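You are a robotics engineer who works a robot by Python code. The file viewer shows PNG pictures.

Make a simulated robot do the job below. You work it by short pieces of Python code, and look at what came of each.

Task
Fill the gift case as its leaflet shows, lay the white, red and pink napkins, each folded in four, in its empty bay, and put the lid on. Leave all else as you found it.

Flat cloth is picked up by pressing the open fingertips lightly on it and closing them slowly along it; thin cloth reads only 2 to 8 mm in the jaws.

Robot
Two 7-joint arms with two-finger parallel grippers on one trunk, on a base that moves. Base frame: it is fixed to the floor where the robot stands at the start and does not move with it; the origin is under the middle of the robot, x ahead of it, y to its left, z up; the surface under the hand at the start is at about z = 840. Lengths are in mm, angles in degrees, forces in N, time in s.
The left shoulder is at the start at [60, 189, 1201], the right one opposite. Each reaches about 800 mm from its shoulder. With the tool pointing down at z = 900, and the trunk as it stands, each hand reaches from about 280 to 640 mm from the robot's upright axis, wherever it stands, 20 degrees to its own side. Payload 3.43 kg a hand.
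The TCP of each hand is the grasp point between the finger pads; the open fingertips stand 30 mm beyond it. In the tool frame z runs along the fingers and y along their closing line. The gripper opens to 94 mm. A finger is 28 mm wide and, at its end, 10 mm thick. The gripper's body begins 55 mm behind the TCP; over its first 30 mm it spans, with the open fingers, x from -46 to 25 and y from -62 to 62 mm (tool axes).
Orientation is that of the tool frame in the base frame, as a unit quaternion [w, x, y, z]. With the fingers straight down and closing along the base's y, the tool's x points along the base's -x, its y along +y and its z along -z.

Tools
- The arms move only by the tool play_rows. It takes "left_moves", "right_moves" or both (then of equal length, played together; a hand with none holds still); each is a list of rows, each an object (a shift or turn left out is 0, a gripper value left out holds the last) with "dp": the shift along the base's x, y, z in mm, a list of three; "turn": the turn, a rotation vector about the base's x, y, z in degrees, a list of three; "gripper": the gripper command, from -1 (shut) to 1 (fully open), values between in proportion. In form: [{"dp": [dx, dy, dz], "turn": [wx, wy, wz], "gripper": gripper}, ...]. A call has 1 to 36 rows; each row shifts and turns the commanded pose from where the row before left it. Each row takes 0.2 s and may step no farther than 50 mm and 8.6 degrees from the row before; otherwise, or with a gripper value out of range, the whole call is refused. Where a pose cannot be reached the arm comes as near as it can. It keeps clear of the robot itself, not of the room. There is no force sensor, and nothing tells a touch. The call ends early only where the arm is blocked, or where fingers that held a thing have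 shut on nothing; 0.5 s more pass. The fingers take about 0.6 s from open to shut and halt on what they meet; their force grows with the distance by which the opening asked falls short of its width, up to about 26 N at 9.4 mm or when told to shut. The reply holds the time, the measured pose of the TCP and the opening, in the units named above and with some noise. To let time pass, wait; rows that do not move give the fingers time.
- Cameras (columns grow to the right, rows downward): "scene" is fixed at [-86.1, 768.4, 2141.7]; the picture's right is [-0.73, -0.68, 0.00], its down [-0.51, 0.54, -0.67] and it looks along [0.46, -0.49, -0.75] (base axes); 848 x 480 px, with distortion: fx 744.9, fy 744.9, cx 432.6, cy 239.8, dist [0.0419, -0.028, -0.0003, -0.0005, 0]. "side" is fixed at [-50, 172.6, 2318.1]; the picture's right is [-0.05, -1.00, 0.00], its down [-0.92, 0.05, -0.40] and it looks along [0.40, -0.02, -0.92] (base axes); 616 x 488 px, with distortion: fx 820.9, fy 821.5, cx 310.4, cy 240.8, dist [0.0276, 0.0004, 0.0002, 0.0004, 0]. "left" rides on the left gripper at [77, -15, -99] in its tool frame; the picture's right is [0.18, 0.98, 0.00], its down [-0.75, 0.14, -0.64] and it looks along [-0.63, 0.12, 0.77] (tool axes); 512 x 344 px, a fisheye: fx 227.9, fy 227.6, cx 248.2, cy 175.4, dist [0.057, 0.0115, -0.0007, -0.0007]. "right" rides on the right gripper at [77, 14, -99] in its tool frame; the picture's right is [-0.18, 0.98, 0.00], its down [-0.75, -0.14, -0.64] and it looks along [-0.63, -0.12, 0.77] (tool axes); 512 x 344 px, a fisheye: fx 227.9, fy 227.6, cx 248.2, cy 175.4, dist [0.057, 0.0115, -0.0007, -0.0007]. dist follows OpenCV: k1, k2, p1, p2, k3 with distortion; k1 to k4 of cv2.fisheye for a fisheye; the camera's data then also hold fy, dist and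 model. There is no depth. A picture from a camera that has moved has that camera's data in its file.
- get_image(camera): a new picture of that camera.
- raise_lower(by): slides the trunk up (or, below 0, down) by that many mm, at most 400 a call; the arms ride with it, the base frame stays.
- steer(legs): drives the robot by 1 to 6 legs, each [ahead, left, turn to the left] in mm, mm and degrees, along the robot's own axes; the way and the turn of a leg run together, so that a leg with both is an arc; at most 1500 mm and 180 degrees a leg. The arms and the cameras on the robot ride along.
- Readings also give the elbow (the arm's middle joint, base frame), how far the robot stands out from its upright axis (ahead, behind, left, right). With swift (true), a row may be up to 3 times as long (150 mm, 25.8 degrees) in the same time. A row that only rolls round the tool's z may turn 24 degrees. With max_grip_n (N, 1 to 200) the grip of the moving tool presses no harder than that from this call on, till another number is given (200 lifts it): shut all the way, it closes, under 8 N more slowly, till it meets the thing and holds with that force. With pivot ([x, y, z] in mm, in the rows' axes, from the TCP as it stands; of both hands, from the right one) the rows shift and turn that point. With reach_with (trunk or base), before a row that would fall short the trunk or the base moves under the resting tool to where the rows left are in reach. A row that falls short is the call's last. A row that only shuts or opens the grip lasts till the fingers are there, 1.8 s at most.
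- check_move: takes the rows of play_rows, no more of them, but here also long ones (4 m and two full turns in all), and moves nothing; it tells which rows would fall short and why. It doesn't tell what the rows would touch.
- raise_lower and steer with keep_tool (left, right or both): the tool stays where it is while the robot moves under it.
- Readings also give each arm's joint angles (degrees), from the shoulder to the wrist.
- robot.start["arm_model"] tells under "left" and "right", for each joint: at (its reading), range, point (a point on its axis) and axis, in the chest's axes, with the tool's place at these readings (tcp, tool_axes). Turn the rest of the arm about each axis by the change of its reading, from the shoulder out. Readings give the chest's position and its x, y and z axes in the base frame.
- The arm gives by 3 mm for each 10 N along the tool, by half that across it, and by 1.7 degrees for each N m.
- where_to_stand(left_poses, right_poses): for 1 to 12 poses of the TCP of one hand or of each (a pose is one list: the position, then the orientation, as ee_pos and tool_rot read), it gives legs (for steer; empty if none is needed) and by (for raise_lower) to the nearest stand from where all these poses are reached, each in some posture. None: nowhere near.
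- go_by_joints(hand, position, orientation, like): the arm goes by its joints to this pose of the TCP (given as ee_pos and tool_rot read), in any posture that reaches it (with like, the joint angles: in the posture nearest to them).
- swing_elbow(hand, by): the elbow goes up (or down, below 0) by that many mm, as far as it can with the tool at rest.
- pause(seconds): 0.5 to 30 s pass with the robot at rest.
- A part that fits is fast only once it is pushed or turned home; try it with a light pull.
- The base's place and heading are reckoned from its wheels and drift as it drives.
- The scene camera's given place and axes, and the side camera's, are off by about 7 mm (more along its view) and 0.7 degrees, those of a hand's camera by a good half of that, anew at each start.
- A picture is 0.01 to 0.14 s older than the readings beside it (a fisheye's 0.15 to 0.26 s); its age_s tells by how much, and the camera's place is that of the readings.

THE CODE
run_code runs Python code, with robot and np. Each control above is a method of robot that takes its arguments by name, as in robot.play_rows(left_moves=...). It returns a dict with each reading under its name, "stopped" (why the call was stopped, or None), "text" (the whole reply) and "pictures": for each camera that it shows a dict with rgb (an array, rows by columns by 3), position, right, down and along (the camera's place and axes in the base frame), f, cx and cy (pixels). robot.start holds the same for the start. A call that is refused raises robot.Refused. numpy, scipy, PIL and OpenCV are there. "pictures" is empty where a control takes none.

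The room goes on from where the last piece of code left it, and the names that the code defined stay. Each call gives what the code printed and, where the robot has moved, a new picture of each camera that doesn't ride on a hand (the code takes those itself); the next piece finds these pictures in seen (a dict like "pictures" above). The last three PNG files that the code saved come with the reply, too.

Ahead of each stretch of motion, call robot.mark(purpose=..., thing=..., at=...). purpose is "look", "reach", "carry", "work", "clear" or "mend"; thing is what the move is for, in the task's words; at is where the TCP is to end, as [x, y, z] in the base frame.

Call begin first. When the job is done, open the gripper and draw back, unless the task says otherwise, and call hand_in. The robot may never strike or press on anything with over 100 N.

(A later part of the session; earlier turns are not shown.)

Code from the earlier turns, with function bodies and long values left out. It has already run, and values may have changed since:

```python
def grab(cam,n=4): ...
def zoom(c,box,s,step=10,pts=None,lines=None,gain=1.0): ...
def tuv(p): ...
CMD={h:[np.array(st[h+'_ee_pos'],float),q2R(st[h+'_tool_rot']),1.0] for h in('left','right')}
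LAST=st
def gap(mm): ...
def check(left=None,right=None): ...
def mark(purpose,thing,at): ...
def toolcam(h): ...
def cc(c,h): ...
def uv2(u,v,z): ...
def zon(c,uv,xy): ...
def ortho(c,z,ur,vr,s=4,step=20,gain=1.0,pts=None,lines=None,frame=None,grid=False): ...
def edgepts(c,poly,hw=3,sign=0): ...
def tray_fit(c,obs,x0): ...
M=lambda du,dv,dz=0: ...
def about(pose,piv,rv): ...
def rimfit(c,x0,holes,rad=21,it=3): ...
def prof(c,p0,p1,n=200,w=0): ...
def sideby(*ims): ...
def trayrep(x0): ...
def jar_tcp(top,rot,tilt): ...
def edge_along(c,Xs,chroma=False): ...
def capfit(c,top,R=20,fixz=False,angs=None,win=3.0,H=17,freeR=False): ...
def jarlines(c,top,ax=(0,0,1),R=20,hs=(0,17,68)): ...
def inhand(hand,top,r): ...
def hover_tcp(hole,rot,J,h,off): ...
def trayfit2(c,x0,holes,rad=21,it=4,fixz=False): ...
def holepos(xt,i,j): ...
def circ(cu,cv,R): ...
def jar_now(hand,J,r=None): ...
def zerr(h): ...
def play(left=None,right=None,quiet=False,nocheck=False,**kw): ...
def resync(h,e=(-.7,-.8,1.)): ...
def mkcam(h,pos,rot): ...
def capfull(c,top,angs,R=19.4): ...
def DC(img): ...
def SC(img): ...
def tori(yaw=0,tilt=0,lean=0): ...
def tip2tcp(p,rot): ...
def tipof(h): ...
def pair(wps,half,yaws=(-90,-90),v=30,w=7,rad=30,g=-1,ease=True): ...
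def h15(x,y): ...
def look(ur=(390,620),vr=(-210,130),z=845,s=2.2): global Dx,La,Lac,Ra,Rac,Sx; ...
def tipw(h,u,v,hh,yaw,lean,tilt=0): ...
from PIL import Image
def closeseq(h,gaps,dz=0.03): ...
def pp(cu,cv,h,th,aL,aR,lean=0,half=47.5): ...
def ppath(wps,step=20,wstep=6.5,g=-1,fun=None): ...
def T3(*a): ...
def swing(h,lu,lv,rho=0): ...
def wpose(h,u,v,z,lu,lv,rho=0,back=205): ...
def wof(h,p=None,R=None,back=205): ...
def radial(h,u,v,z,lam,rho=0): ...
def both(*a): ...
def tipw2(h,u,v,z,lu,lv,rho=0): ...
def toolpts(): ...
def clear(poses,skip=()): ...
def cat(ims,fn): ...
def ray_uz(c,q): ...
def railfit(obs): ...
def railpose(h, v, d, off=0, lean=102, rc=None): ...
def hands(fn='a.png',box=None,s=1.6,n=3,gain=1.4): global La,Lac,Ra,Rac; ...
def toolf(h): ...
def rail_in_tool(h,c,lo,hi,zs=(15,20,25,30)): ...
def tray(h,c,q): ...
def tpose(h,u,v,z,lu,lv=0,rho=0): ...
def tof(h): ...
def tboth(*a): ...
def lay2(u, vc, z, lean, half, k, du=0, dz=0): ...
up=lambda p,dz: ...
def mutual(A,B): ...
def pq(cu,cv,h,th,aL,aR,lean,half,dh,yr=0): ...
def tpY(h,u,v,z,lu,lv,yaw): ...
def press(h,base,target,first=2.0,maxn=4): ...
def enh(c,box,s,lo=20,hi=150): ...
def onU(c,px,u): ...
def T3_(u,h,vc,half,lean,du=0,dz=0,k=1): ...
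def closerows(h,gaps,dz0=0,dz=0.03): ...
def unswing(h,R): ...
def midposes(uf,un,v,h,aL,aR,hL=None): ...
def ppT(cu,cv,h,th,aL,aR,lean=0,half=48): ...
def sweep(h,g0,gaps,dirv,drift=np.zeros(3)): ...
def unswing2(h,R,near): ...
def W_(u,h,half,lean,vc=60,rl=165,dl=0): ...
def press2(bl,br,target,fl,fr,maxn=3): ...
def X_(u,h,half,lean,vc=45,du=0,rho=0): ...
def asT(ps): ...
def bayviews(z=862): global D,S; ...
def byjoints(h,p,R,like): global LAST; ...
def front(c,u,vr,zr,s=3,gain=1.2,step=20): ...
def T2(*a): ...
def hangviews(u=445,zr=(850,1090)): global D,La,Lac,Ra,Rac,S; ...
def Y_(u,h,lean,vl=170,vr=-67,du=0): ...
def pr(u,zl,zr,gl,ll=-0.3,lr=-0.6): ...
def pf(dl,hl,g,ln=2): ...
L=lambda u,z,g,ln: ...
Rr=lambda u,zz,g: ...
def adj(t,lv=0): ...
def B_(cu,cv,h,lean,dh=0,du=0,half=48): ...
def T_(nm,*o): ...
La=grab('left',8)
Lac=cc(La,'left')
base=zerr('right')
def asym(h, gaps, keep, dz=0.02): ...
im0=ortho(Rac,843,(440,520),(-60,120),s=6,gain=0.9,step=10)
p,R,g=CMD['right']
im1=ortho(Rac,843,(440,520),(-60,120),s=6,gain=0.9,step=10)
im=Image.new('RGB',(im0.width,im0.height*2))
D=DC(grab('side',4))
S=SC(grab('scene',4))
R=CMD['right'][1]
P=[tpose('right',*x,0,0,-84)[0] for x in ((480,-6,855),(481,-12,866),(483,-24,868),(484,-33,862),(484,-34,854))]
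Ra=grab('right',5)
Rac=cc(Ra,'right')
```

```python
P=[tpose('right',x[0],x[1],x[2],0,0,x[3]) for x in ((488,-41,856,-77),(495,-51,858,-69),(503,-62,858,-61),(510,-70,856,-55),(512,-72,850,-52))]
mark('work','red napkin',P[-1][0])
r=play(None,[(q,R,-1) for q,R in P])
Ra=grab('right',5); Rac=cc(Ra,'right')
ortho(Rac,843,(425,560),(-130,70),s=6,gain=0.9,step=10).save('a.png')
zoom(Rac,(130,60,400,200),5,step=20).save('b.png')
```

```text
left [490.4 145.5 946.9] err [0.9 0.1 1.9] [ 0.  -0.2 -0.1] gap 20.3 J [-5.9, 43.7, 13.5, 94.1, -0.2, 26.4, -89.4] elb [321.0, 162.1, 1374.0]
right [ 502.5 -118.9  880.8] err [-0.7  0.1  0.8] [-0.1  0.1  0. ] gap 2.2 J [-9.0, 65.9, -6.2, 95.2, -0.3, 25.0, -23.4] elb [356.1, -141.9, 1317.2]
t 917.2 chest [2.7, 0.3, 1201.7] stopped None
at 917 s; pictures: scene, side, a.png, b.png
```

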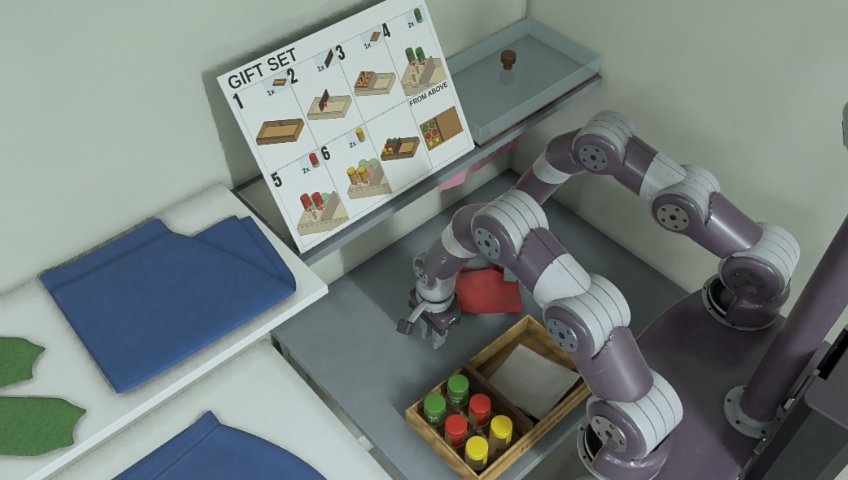

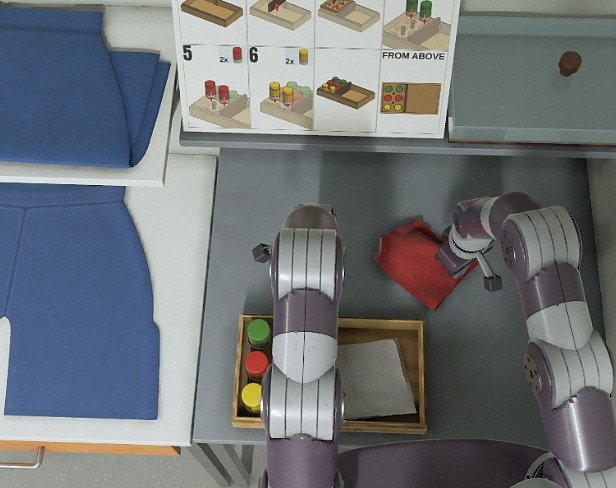

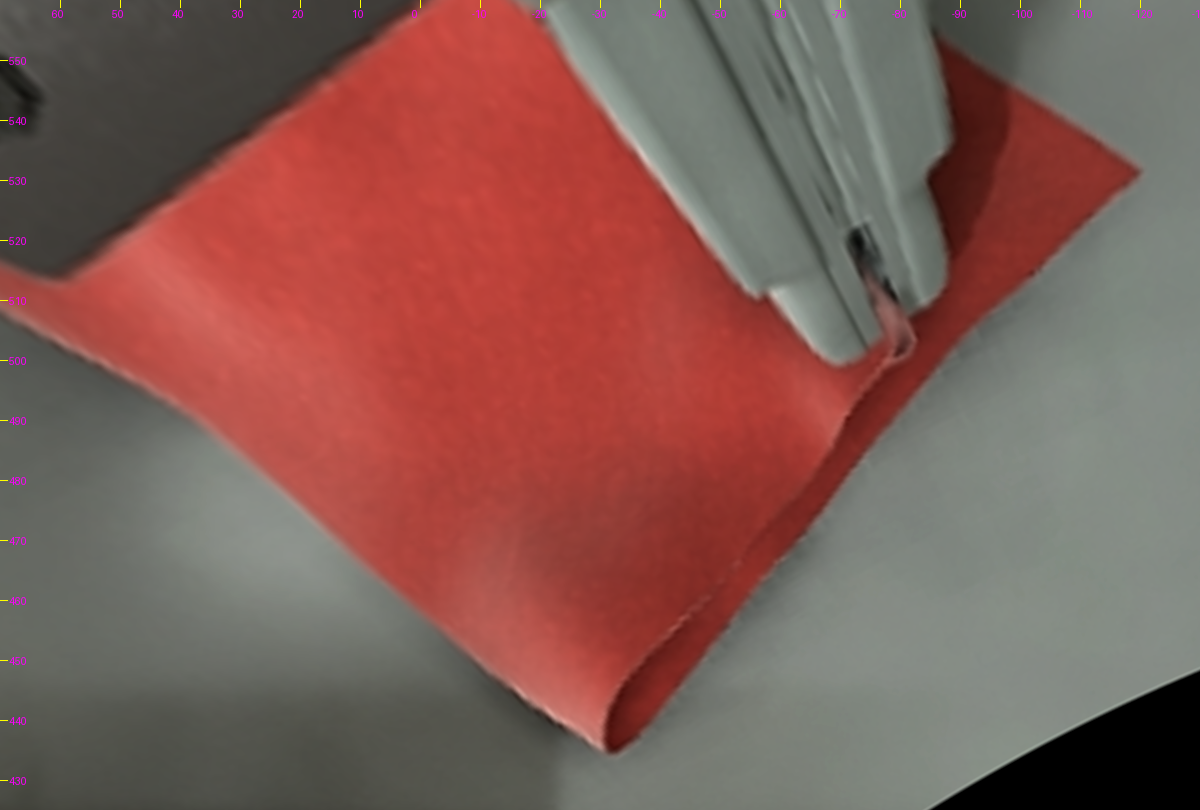

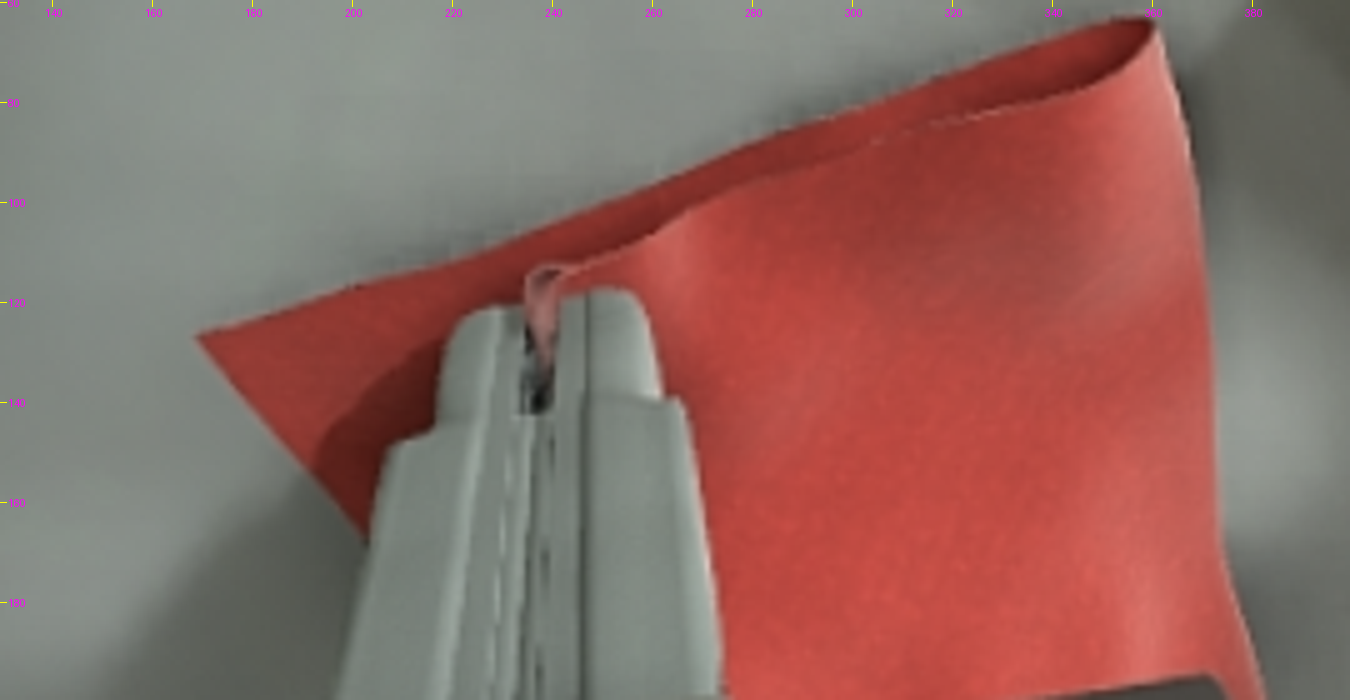

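```python
e=np.array([0.74,-0.67]); c0=np.array([512,-72.])
def Pe(s,z,rho=-48): 
    q=c0+e*s; return tpose('right',q[0],q[1],z,0,0,rho)
P=[Pe(-3,843,-49),Pe(-8,840.3),Pe(-14,840),Pe(-20,840)]
mark('work','red napkin',P[-1][0])
r=play(None,[(q,R,-1) for q,R in P])
Ra=grab('right',5); Rac=cc(Ra,'right')
zoom(Rac,(170,70,330,170),8,step=10).save('b.png')
```

```text
left [490.5 145.6 946.9] err [1.  0.2 1.9] [ 0.  -0.2 -0.1] gap 20.3 J [-5.9, 43.7, 13.5, 94.1, -0.2, 26.4, -89.4] elb [321.0, 162.1, 1374.0]
right [ 490.1 -104.   870.5] err [0.4 0.3 0.5] [-0.1  0.1 -0.2] gap 2.2 J [-11.3, 66.0, -4.9, 96.5, -0.5, 22.5, -24.9] elb [355.0, -130.0, 1314.2]
t 918.3 chest [2.7, 0.3, 1201.7] stopped None
at 918 s; pictures: scene, side, b.png
```

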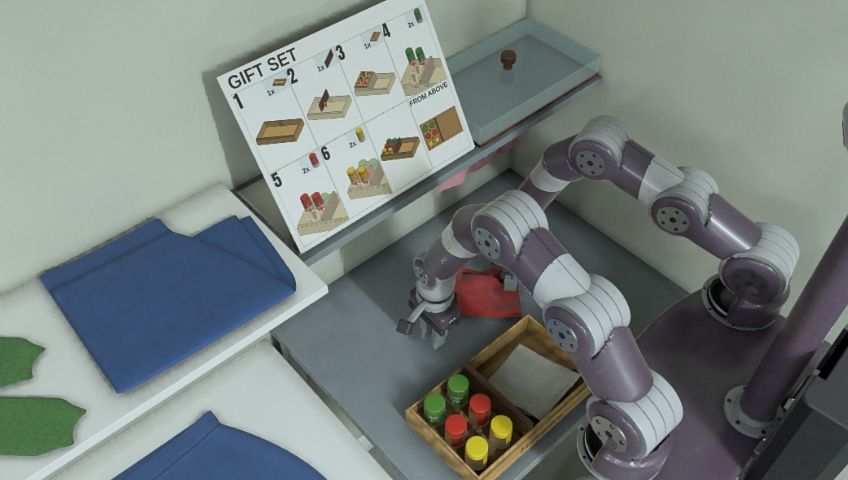

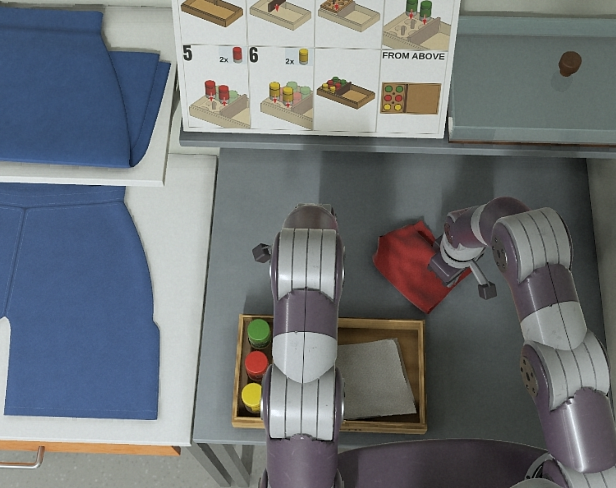

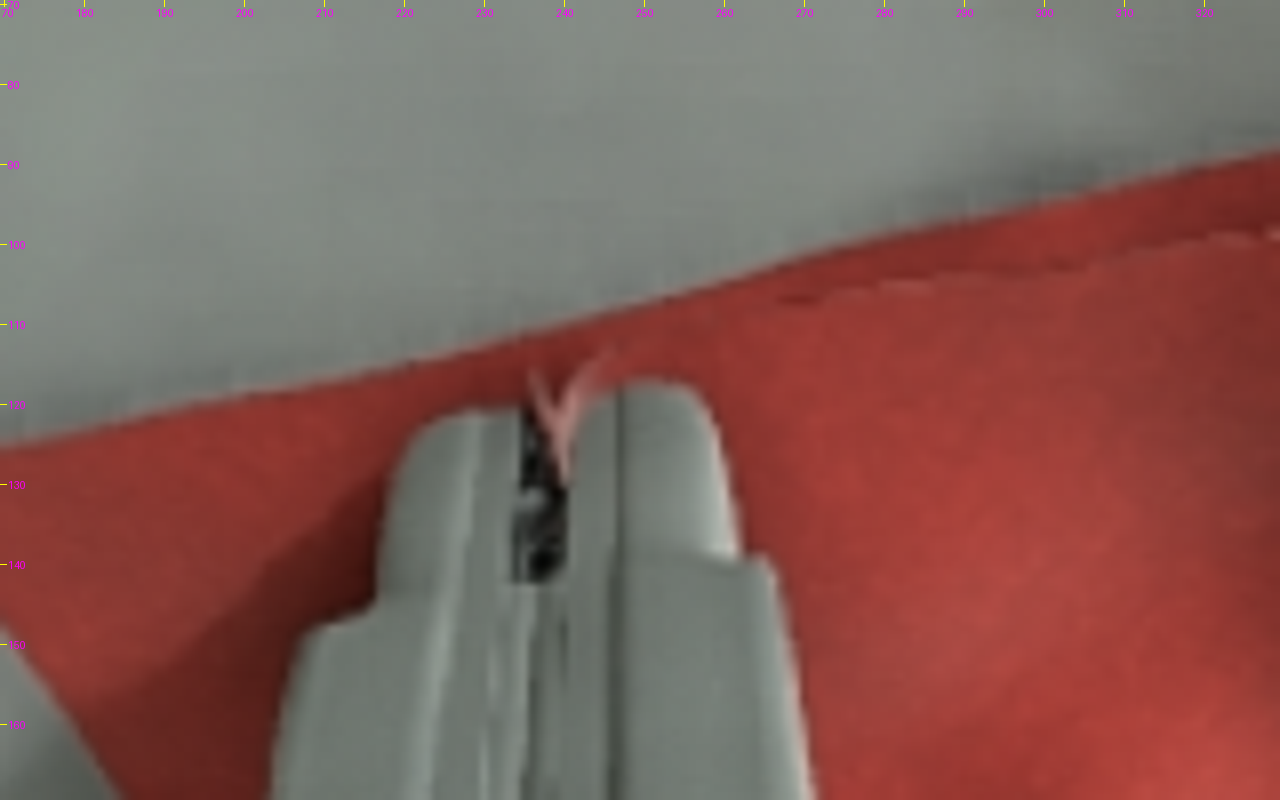

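```python
ortho(Rac,843,(415,560),(-130,70),s=6,gain=0.9,step=10).save('a.png')
enh(Rac,(190,95,290,150),12,30,170).save('b.png')
```

```text
at 918 s; pictures: a.png, b.png
```

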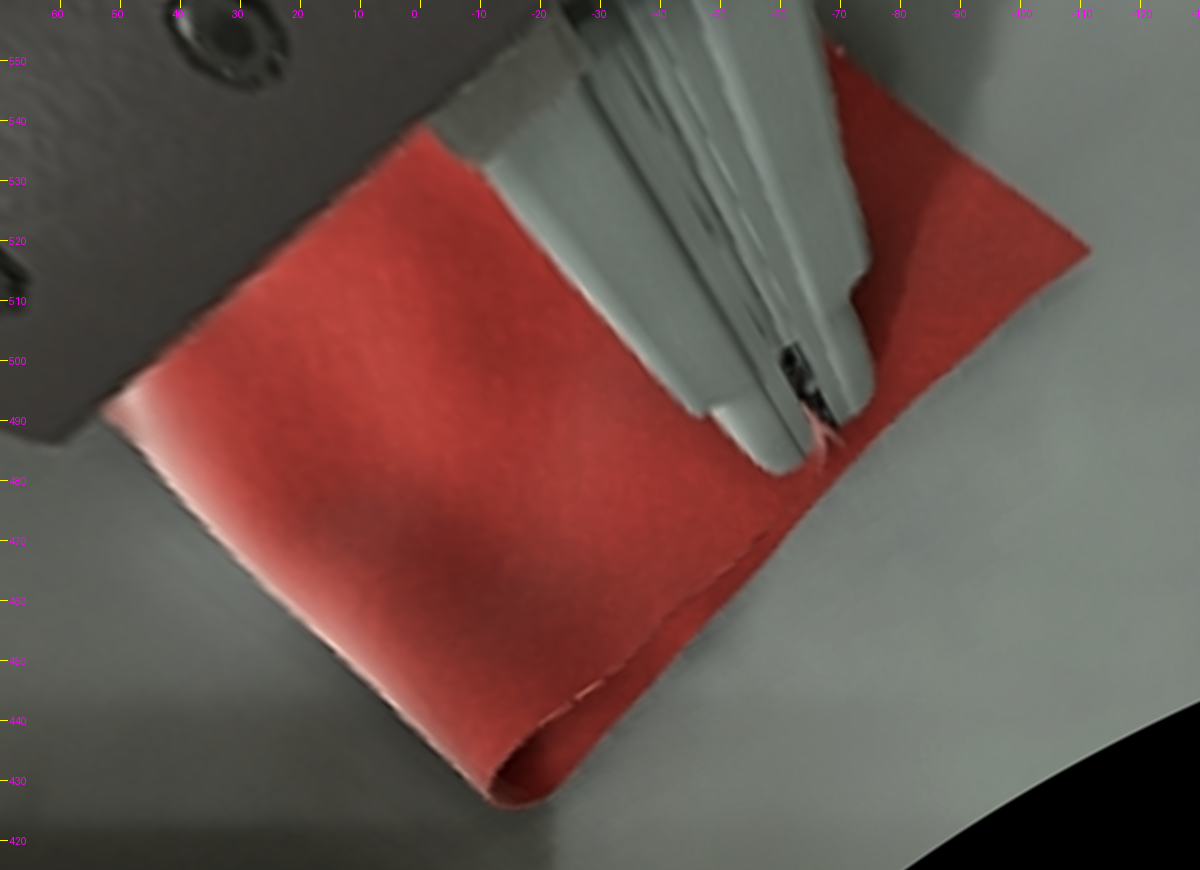

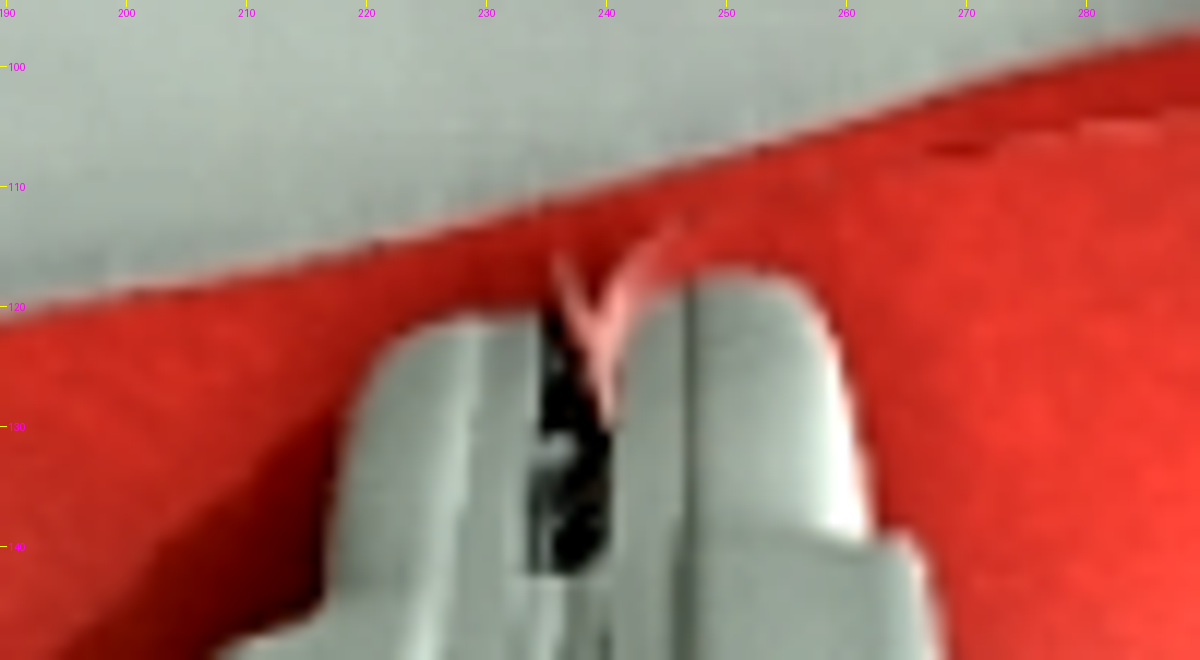

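```python
t0=tof('right'); print(t0)
def Pq(du,dv,z,rho): return tpose('right',t0[0]+du,t0[1]+dv,z,0,0,rho)
P=[Pq(0,0,852,-48),Pq(2,-4,866,-48),Pq(8,-18,870,-48),Pq(14,-34,866,-48),Pq(17,-41,857,-48),Pq(16,-40,849,-48)]
mark('work','red napkin',P[-1][0])
r=play(None,[(q,R,-1) for q,R in P])
Ra=grab('right',5); Rac=cc(Ra,'right')
ortho(Rac,843,(415,570),(-170,30),s=6,gain=0.9,step=10).save('a.png')
enh(Rac,(190,95,290,150),12,30,170).save('b.png')
```

```text
[497.2 -58.6 840.    0.    0.  -48. ]
left [490.5 145.4 946.9] err [ 1.  -0.   1.9] [ 0.1 -0.3 -0.1] gap 20.3 J [-5.9, 43.7, 13.5, 94.1, -0.2, 26.4, -89.4] elb [320.0, 162.0, 1374.0]
right [ 501.9 -145.6  879.3] err [ 0.  -0.   0.3] [-0.2  0.2 -0.1] gap 2.2 J [-5.6, 65.0, -4.8, 95.3, -0.3, 24.4, -30.7] elb [357.9, -160.0, 1318.0]
t 919.8 chest [2.9, 0.1, 1201.7] stopped None
at 920 s; pictures: scene, side, a.png, b.png
```

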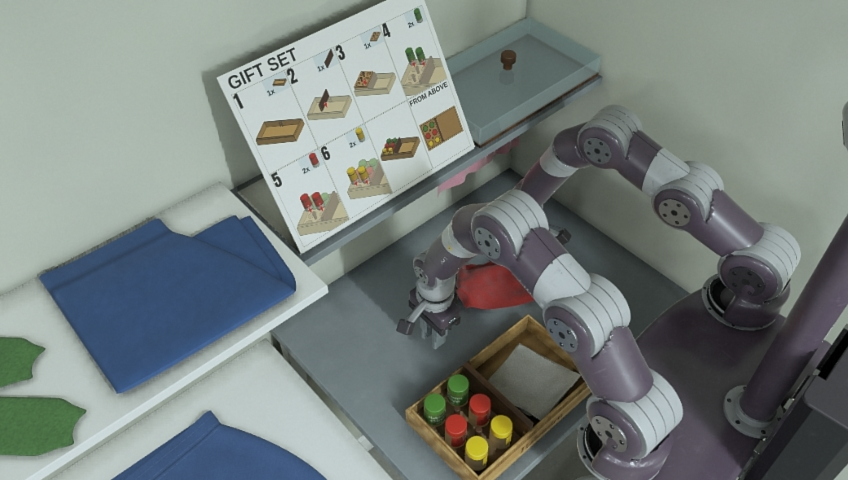

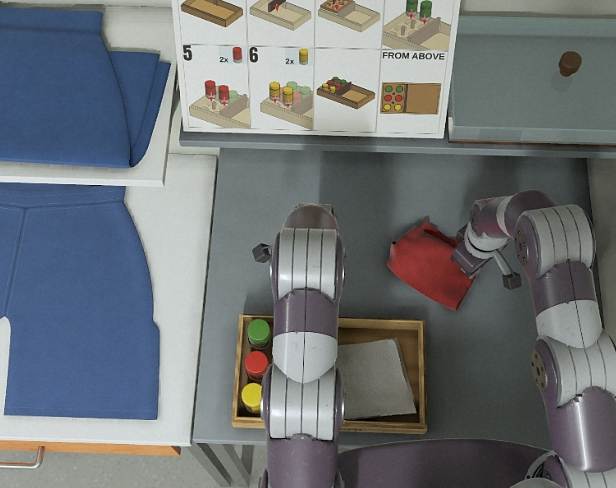

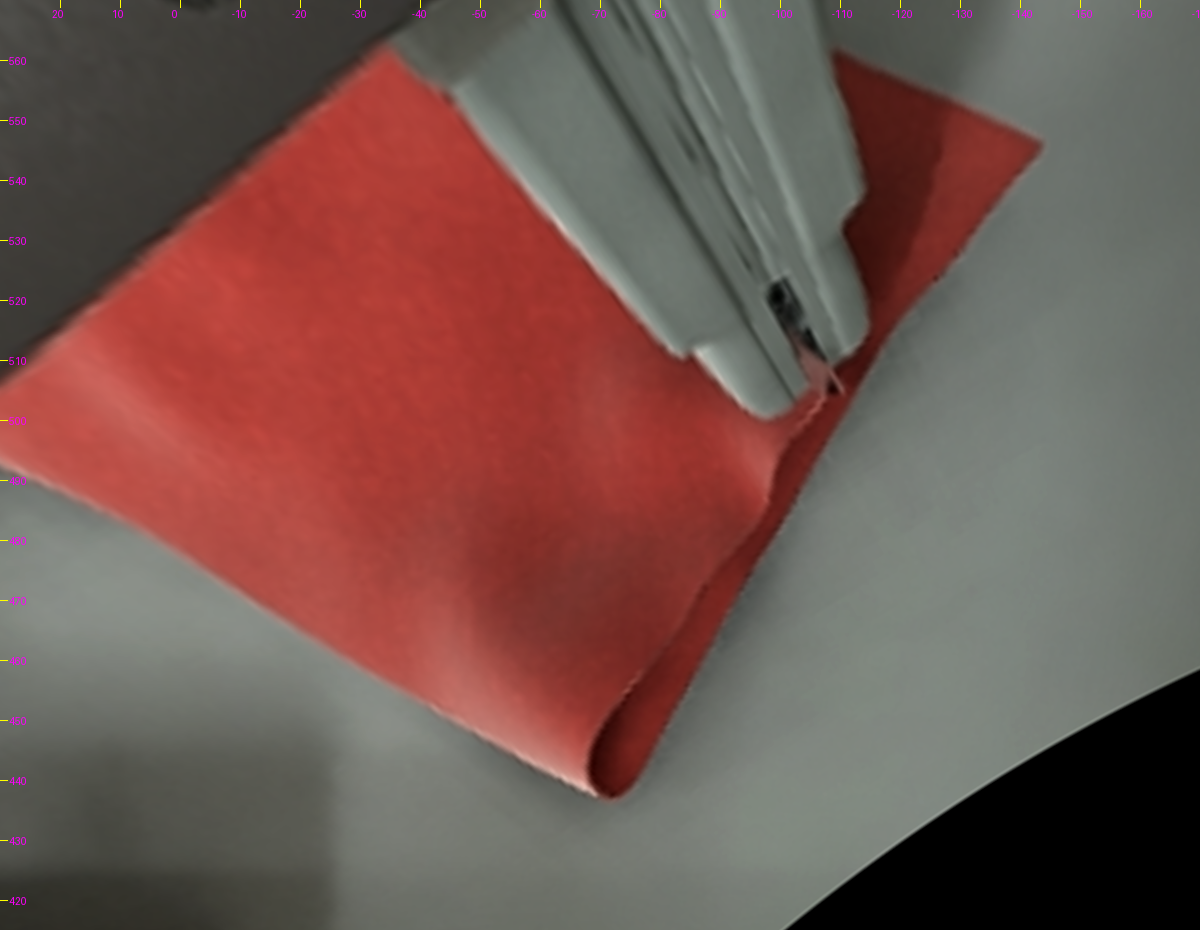

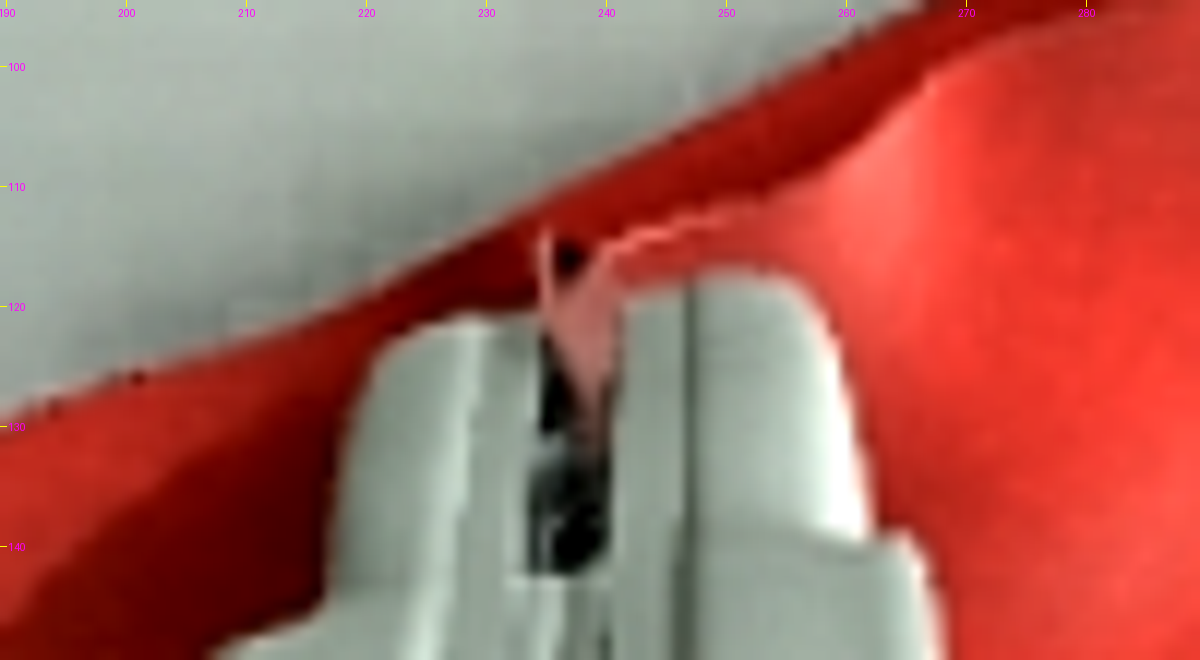

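```python
t0=tof('right'); e=np.array([0.836,-0.549])
def Pq(s,z,rho): return tpose('right',t0[0]+e[0]*s+1,t0[1]+e[1]*s+1,z,0,0,rho)
P=[Pq(5,849,-41),Pq(3,844,-35),Pq(-0.5,840.3,-34),Pq(-1.5,839.2,-34)]
mark('clear','red napkin',P[-1][0])
r=play(None,[(q,R,-1) for q,R in P],quiet=True)
p,R,_=CMD['right']; y=R.apply([0,1,0]); print(np.round(tuv(y),2),zerr('right'))
sg=-1 if tuv(y)[1]>0 else 1   # toward the hem
rows=[(p+sg*y*(g-2)/2,R,gap(g)) for g in (13,18,23,28,33)]
rows+=[(rows[-1][0]+M(0,0,12),R,gap(34)),(rows[-1][0]+M(0,0,32),R,gap(34))]
r=play(None,rows)
Ra=grab('right',5); Rac=cc(Ra,'right')
ortho(Rac,843,(415,570),(-170,30),s=6,gain=0.9,step=10).save('a.png')
enh(Rac,(140,60,360,170),6,30,170).save('b.png')
```

```text
[-0.8  0.6  0. ] 1.2999999999999545
left [490.2 145.3 947.1] err [ 0.7 -0.1  2.1] [ 0.1 -0.3 -0.1] gap 20.3 J [-5.9, 43.7, 13.5, 94.1, -0.2, 26.4, -89.4] elb [320.7, 161.9, 1373.9]
right [ 512.9 -154.1  901.8] err [-0.9 -0.5  0.6] [0.1 0.2 0.1] gap 32.8 J [-4.4, 62.9, -5.2, 94.1, 0.3, 28.3, -46.7] elb [352.9, -165.9, 1330.0]
t 922.8 chest [2.4, -0.0, 1201.7] stopped None
at 923 s; pictures: scene, side, a.png, b.png
```

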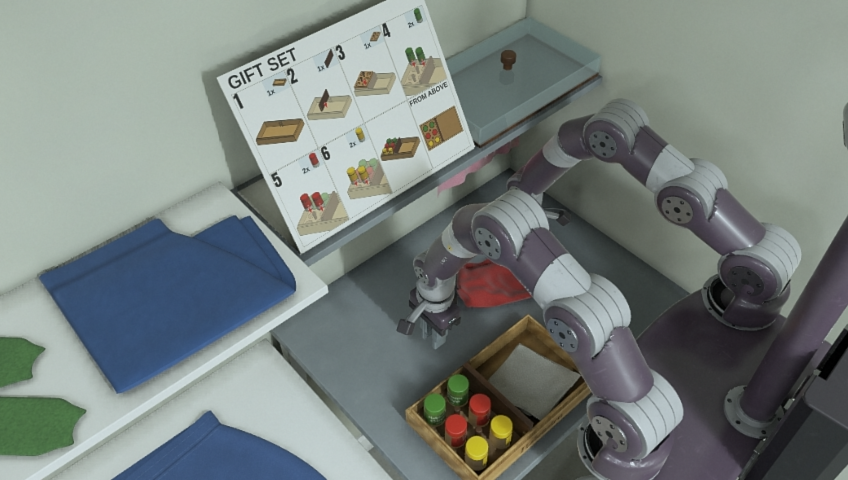

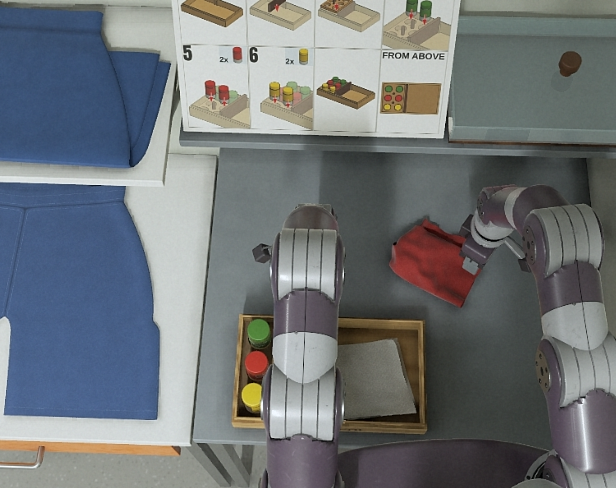

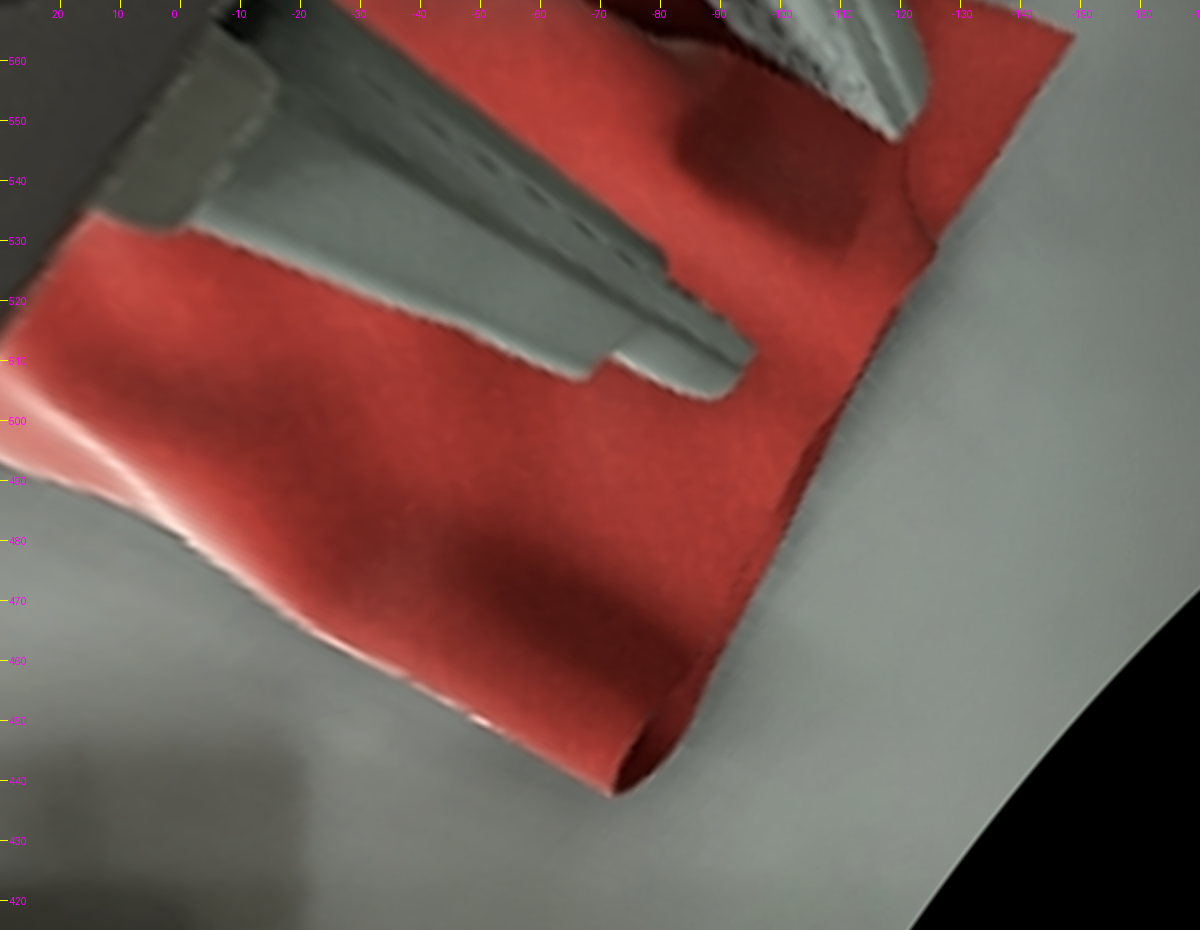

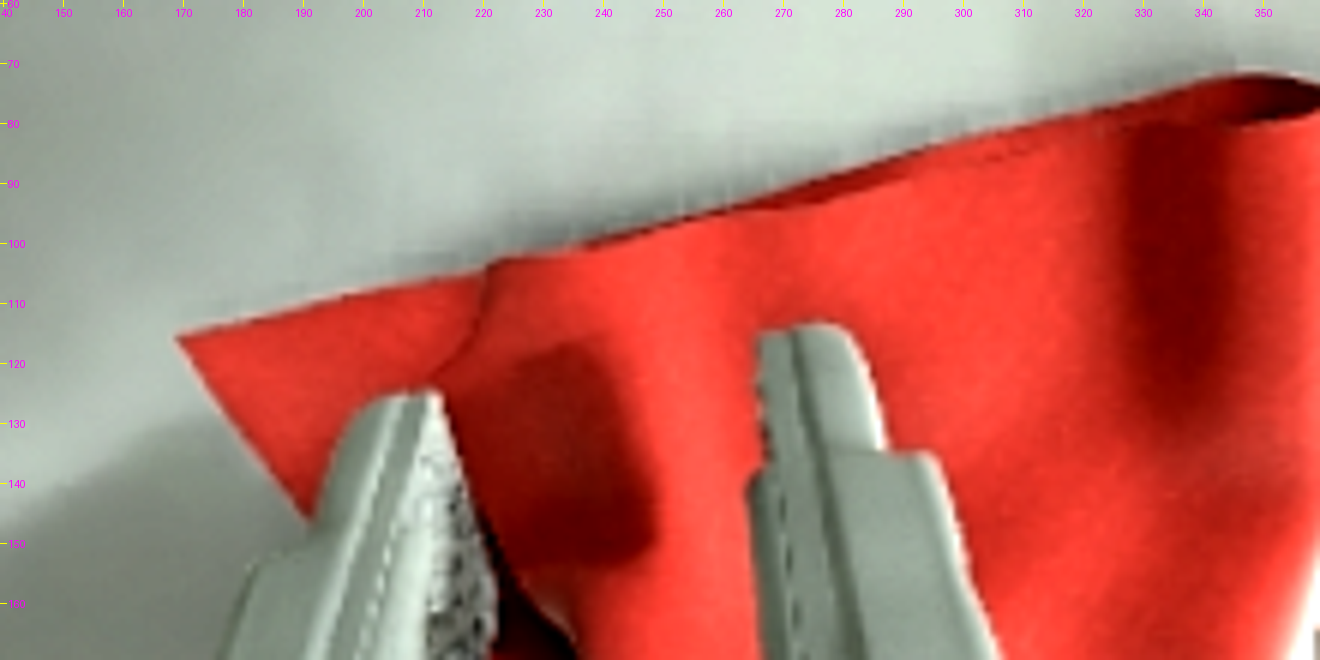

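```python
cur=tuple(tof('left'))+tuple(tof('right')); print(np.round(cur,1))
w=[cur,(490,80,915,1,0,-12, 500,-160,905,0,0,-36),(510,-40,908,0,0,-26, 450,-225,912,0,4,-40),(523,-104,895,0,0,-31.5, 420,-240,915,0,6,-40)]
A,B=ppath(w,step=40,wstep=7,g=gap(32),fun=tboth)
print(len(A),check(A,B),mutual(A,B),clear(A),clear(B))
```

```text
[ 475.   190.   915.     2.    -0.    -0.   525.8 -105.4  871.2    0.     0.   -34. ]
10 left hand would fall short: row 10 (row 10: joint 6 at its end (1 is at the shoulder); short by 12.0 mm and 1.0 degrees; no clear posture reaches the last pose from here; it does with the base 100.0 mm ahead and 0.0 to the left; with reach_with the robot looks for a place from which the rows are in reach) [173, 155, 136, 118, 107, 101, 97, 93, 80, 77] {'shelf': (39, 4), 'leaflet': (54, 3), 'wshelf': (182, 0), 'wall': (165, 9), 'case': (52, 0), 'jars': (65, 0), 'table': (55, 9)} {'shelf': (47, 4), 'leaflet': (111, 0), 'wshelf': (473, 0), 'wall': (0, 8), 'case': (117, 0), 'jars': (246, 0), 'table': (36, 0)}
at 923 s; pictures: scene, side
```

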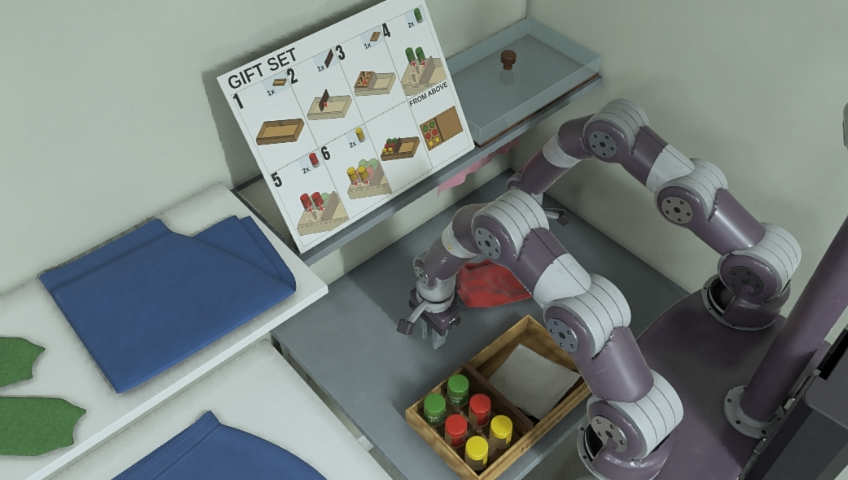

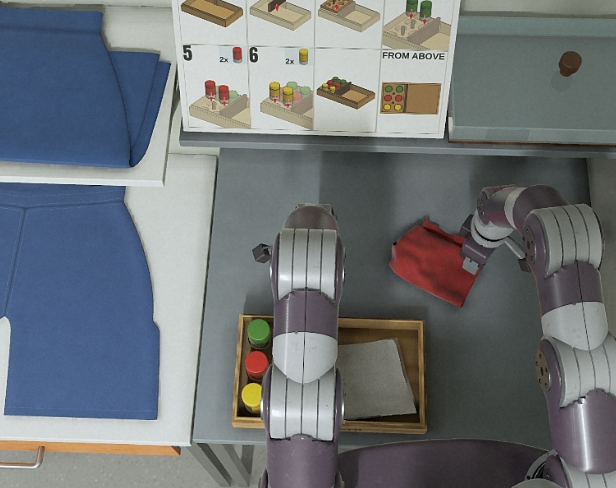

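```python
def rad_(h,a,u,v):
    sh=np.array([42,194.]) if h=='left' else np.array([77,-183.]); d=np.array([u,v])-sh; d/=np.linalg.norm(d); return a*d[0],a*d[1]
w=[cur,(490,80,910,3,-1,-12, 490,-150,905,0,0,-40),(510,-40,898,4,-2,-26, 425,-195,912,0,2,-50),(523,-104,875,*rad_('left',3,523,-104),-31.5, 385,-205,915,0,3,-55)]
A,B=ppath(w,step=40,wstep=7,g=gap(32),fun=tboth)
print(len(A),check(A,B),mutual(A,B),clear(A),clear(B))
for z in (865,855,845):
    A2=A+[(*tpose('left',523,-104,z,0,0,-31.5),gap(32))]
    print(z,check(A2,B)[:150])
```

```text
10 every row is in reach [172, 152, 129, 108, 91, 79, 74, 59, 56, 59] {'shelf': (48, 2), 'leaflet': (61, 1), 'wshelf': (182, 0), 'wall': (168, 9), 'case': (52, 0), 'jars': (65, 0), 'table': (34, 9)} {'shelf': (49, 3), 'leaflet': (110, 0), 'wshelf': (472, 0), 'wall': (48, 9), 'case': (117, 0), 'jars': (245, 0), 'table': (36, 0)}
865 every row is in reach
855 every row is in reach
845 every row is in reach
at 923 s; pictures: scene, side
```

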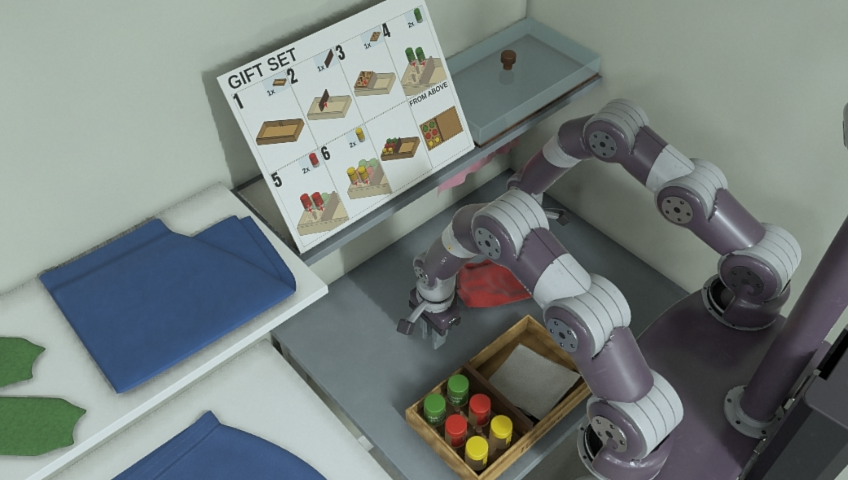

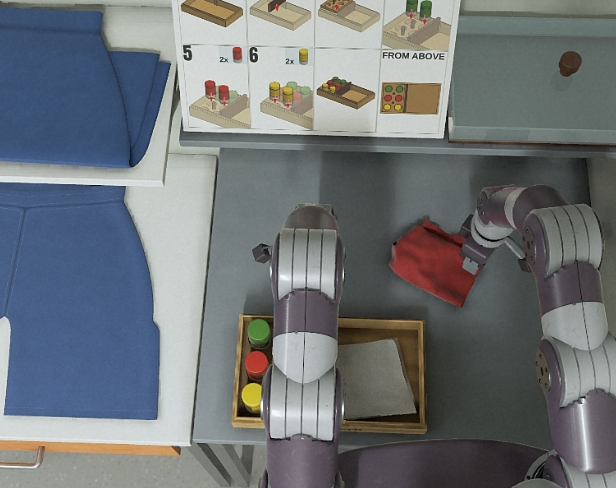

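```python
mark('reach','red napkin',A[-1][0])
r=play(A,B)
hands('a.png')
cat([ortho(Lac,843,(470,590),(-170,-50),s=7,gain=1.1,step=10),ortho(Rac,843,(470,590),(-170,-50),s=7,gain=1.1,step=10)],'b.png')
```

```text
left [ 510.7 -150.6  907.1] err [0.8 0.3 2.1] [-0.2 -0.   0. ] gap 32.3 J [-37.0, 74.6, 0.7, 52.3, 0.1, 49.1, -89.9] elb [312.1, -1.2, 1251.2]
right [ 364.3 -241.8  945.2] err [ 0.  -0.6  0.2] [0.  0.  0.1] gap 32.8 J [11.7, 38.4, 6.6, 127.0, 19.6, 8.7, -60.9] elb [291.0, -237.1, 1414.0]
t 926.0 chest [2.3, -1.5, 1202.1] stopped None
at 926 s; pictures: scene, side, a.png, b.png
```

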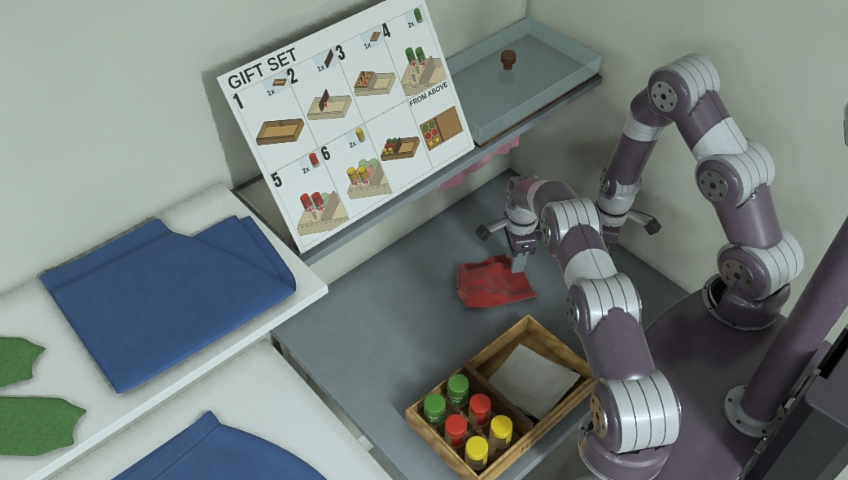

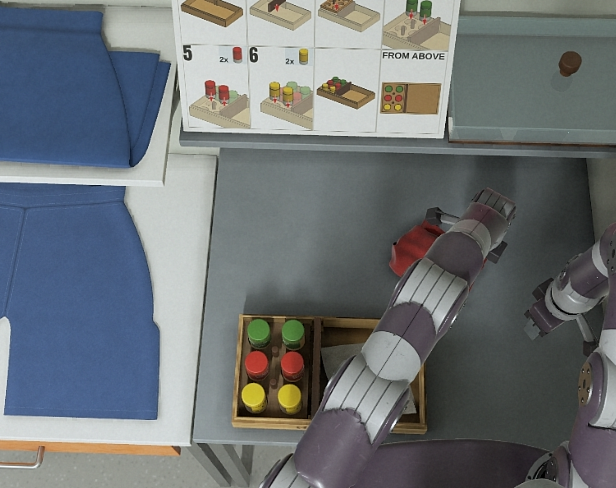

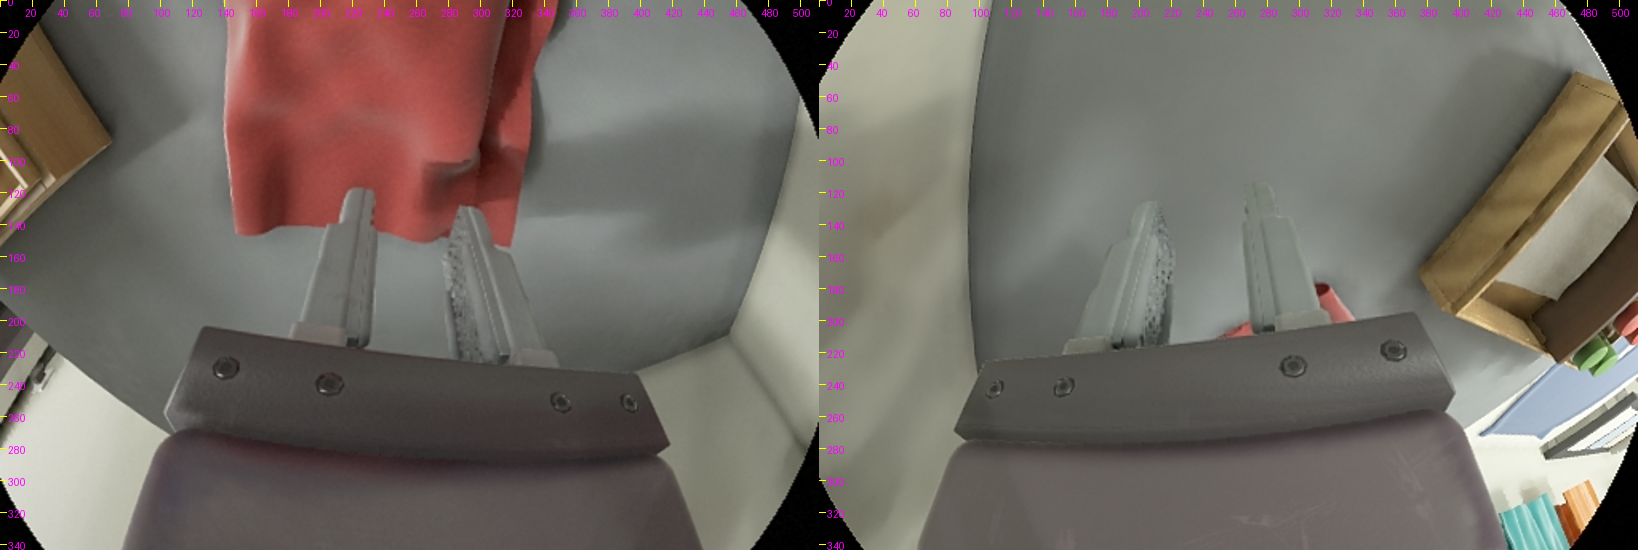

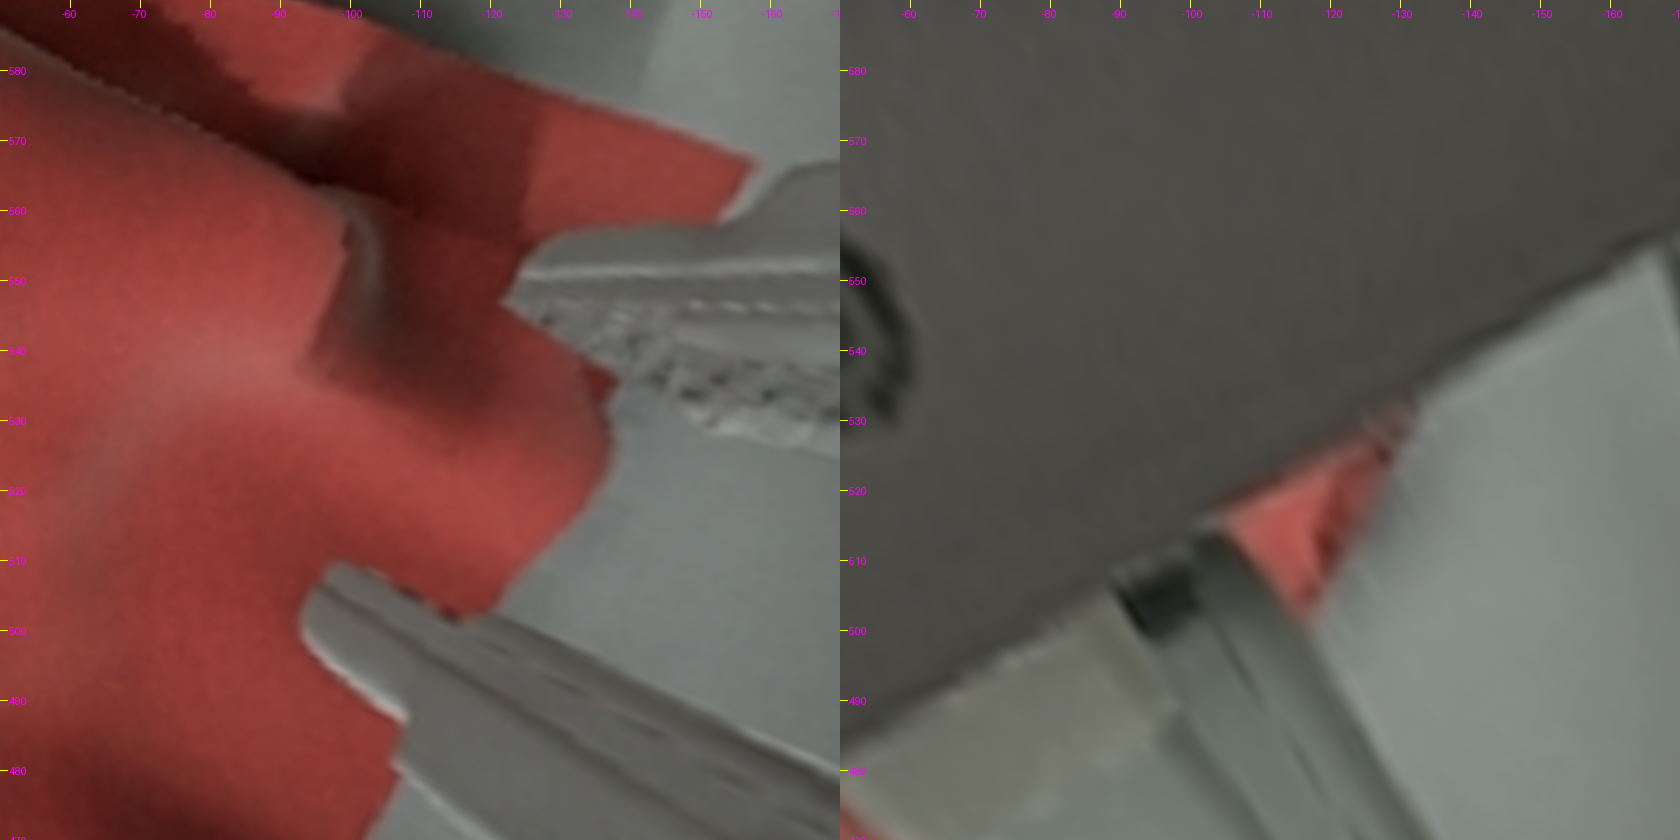

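```python
p,R=tpose('left',524,-113,846,0,0,-31.5)
p1,R1=tpose('left',524,-111,860,1,-0.6,-31.5)
mark('reach','red napkin',p)
r=play([(p1,R1,gap(32)),(p+M(0,0,3),R,gap(32)),(p,R,gap(32))],None,max_grip_n=25)
base=zerr('left'); print(base)
La=grab('left',5); Lac=cc(La,'left')
ortho(Lac,843,(470,590),(-170,-50),s=7,gain=1.1,step=10).save('a.png')
```

```text
Traceback (most recent call last):
  File "code420", line 4, in <module>
    r=play([(p1,R1,gap(32)),(p+M(0,0,3),R,gap(32)),(p,R,gap(32))],None,max_grip_n=25)
  File "code51", line 7, in play
    if 'every row' not in t: raise RuntimeError(t)
                             ^^^^^^^^^^^^^^^^^^^^^
RuntimeError: left hand would fall short: row 2 (row 2: joint 6 at its end (1 is at the shoulder); short by 9.0 mm and 1.0 degrees; no clear posture reaches the last pose from here; it does with the base 100.0 mm ahead and 0.0 to the left; it does with the tool turned by [2.0, -15.0, 0.0] degrees about the base axes; with reach_with the robot looks for a place from which the rows are in reach)
at 926 s; pictures: scene, side
```

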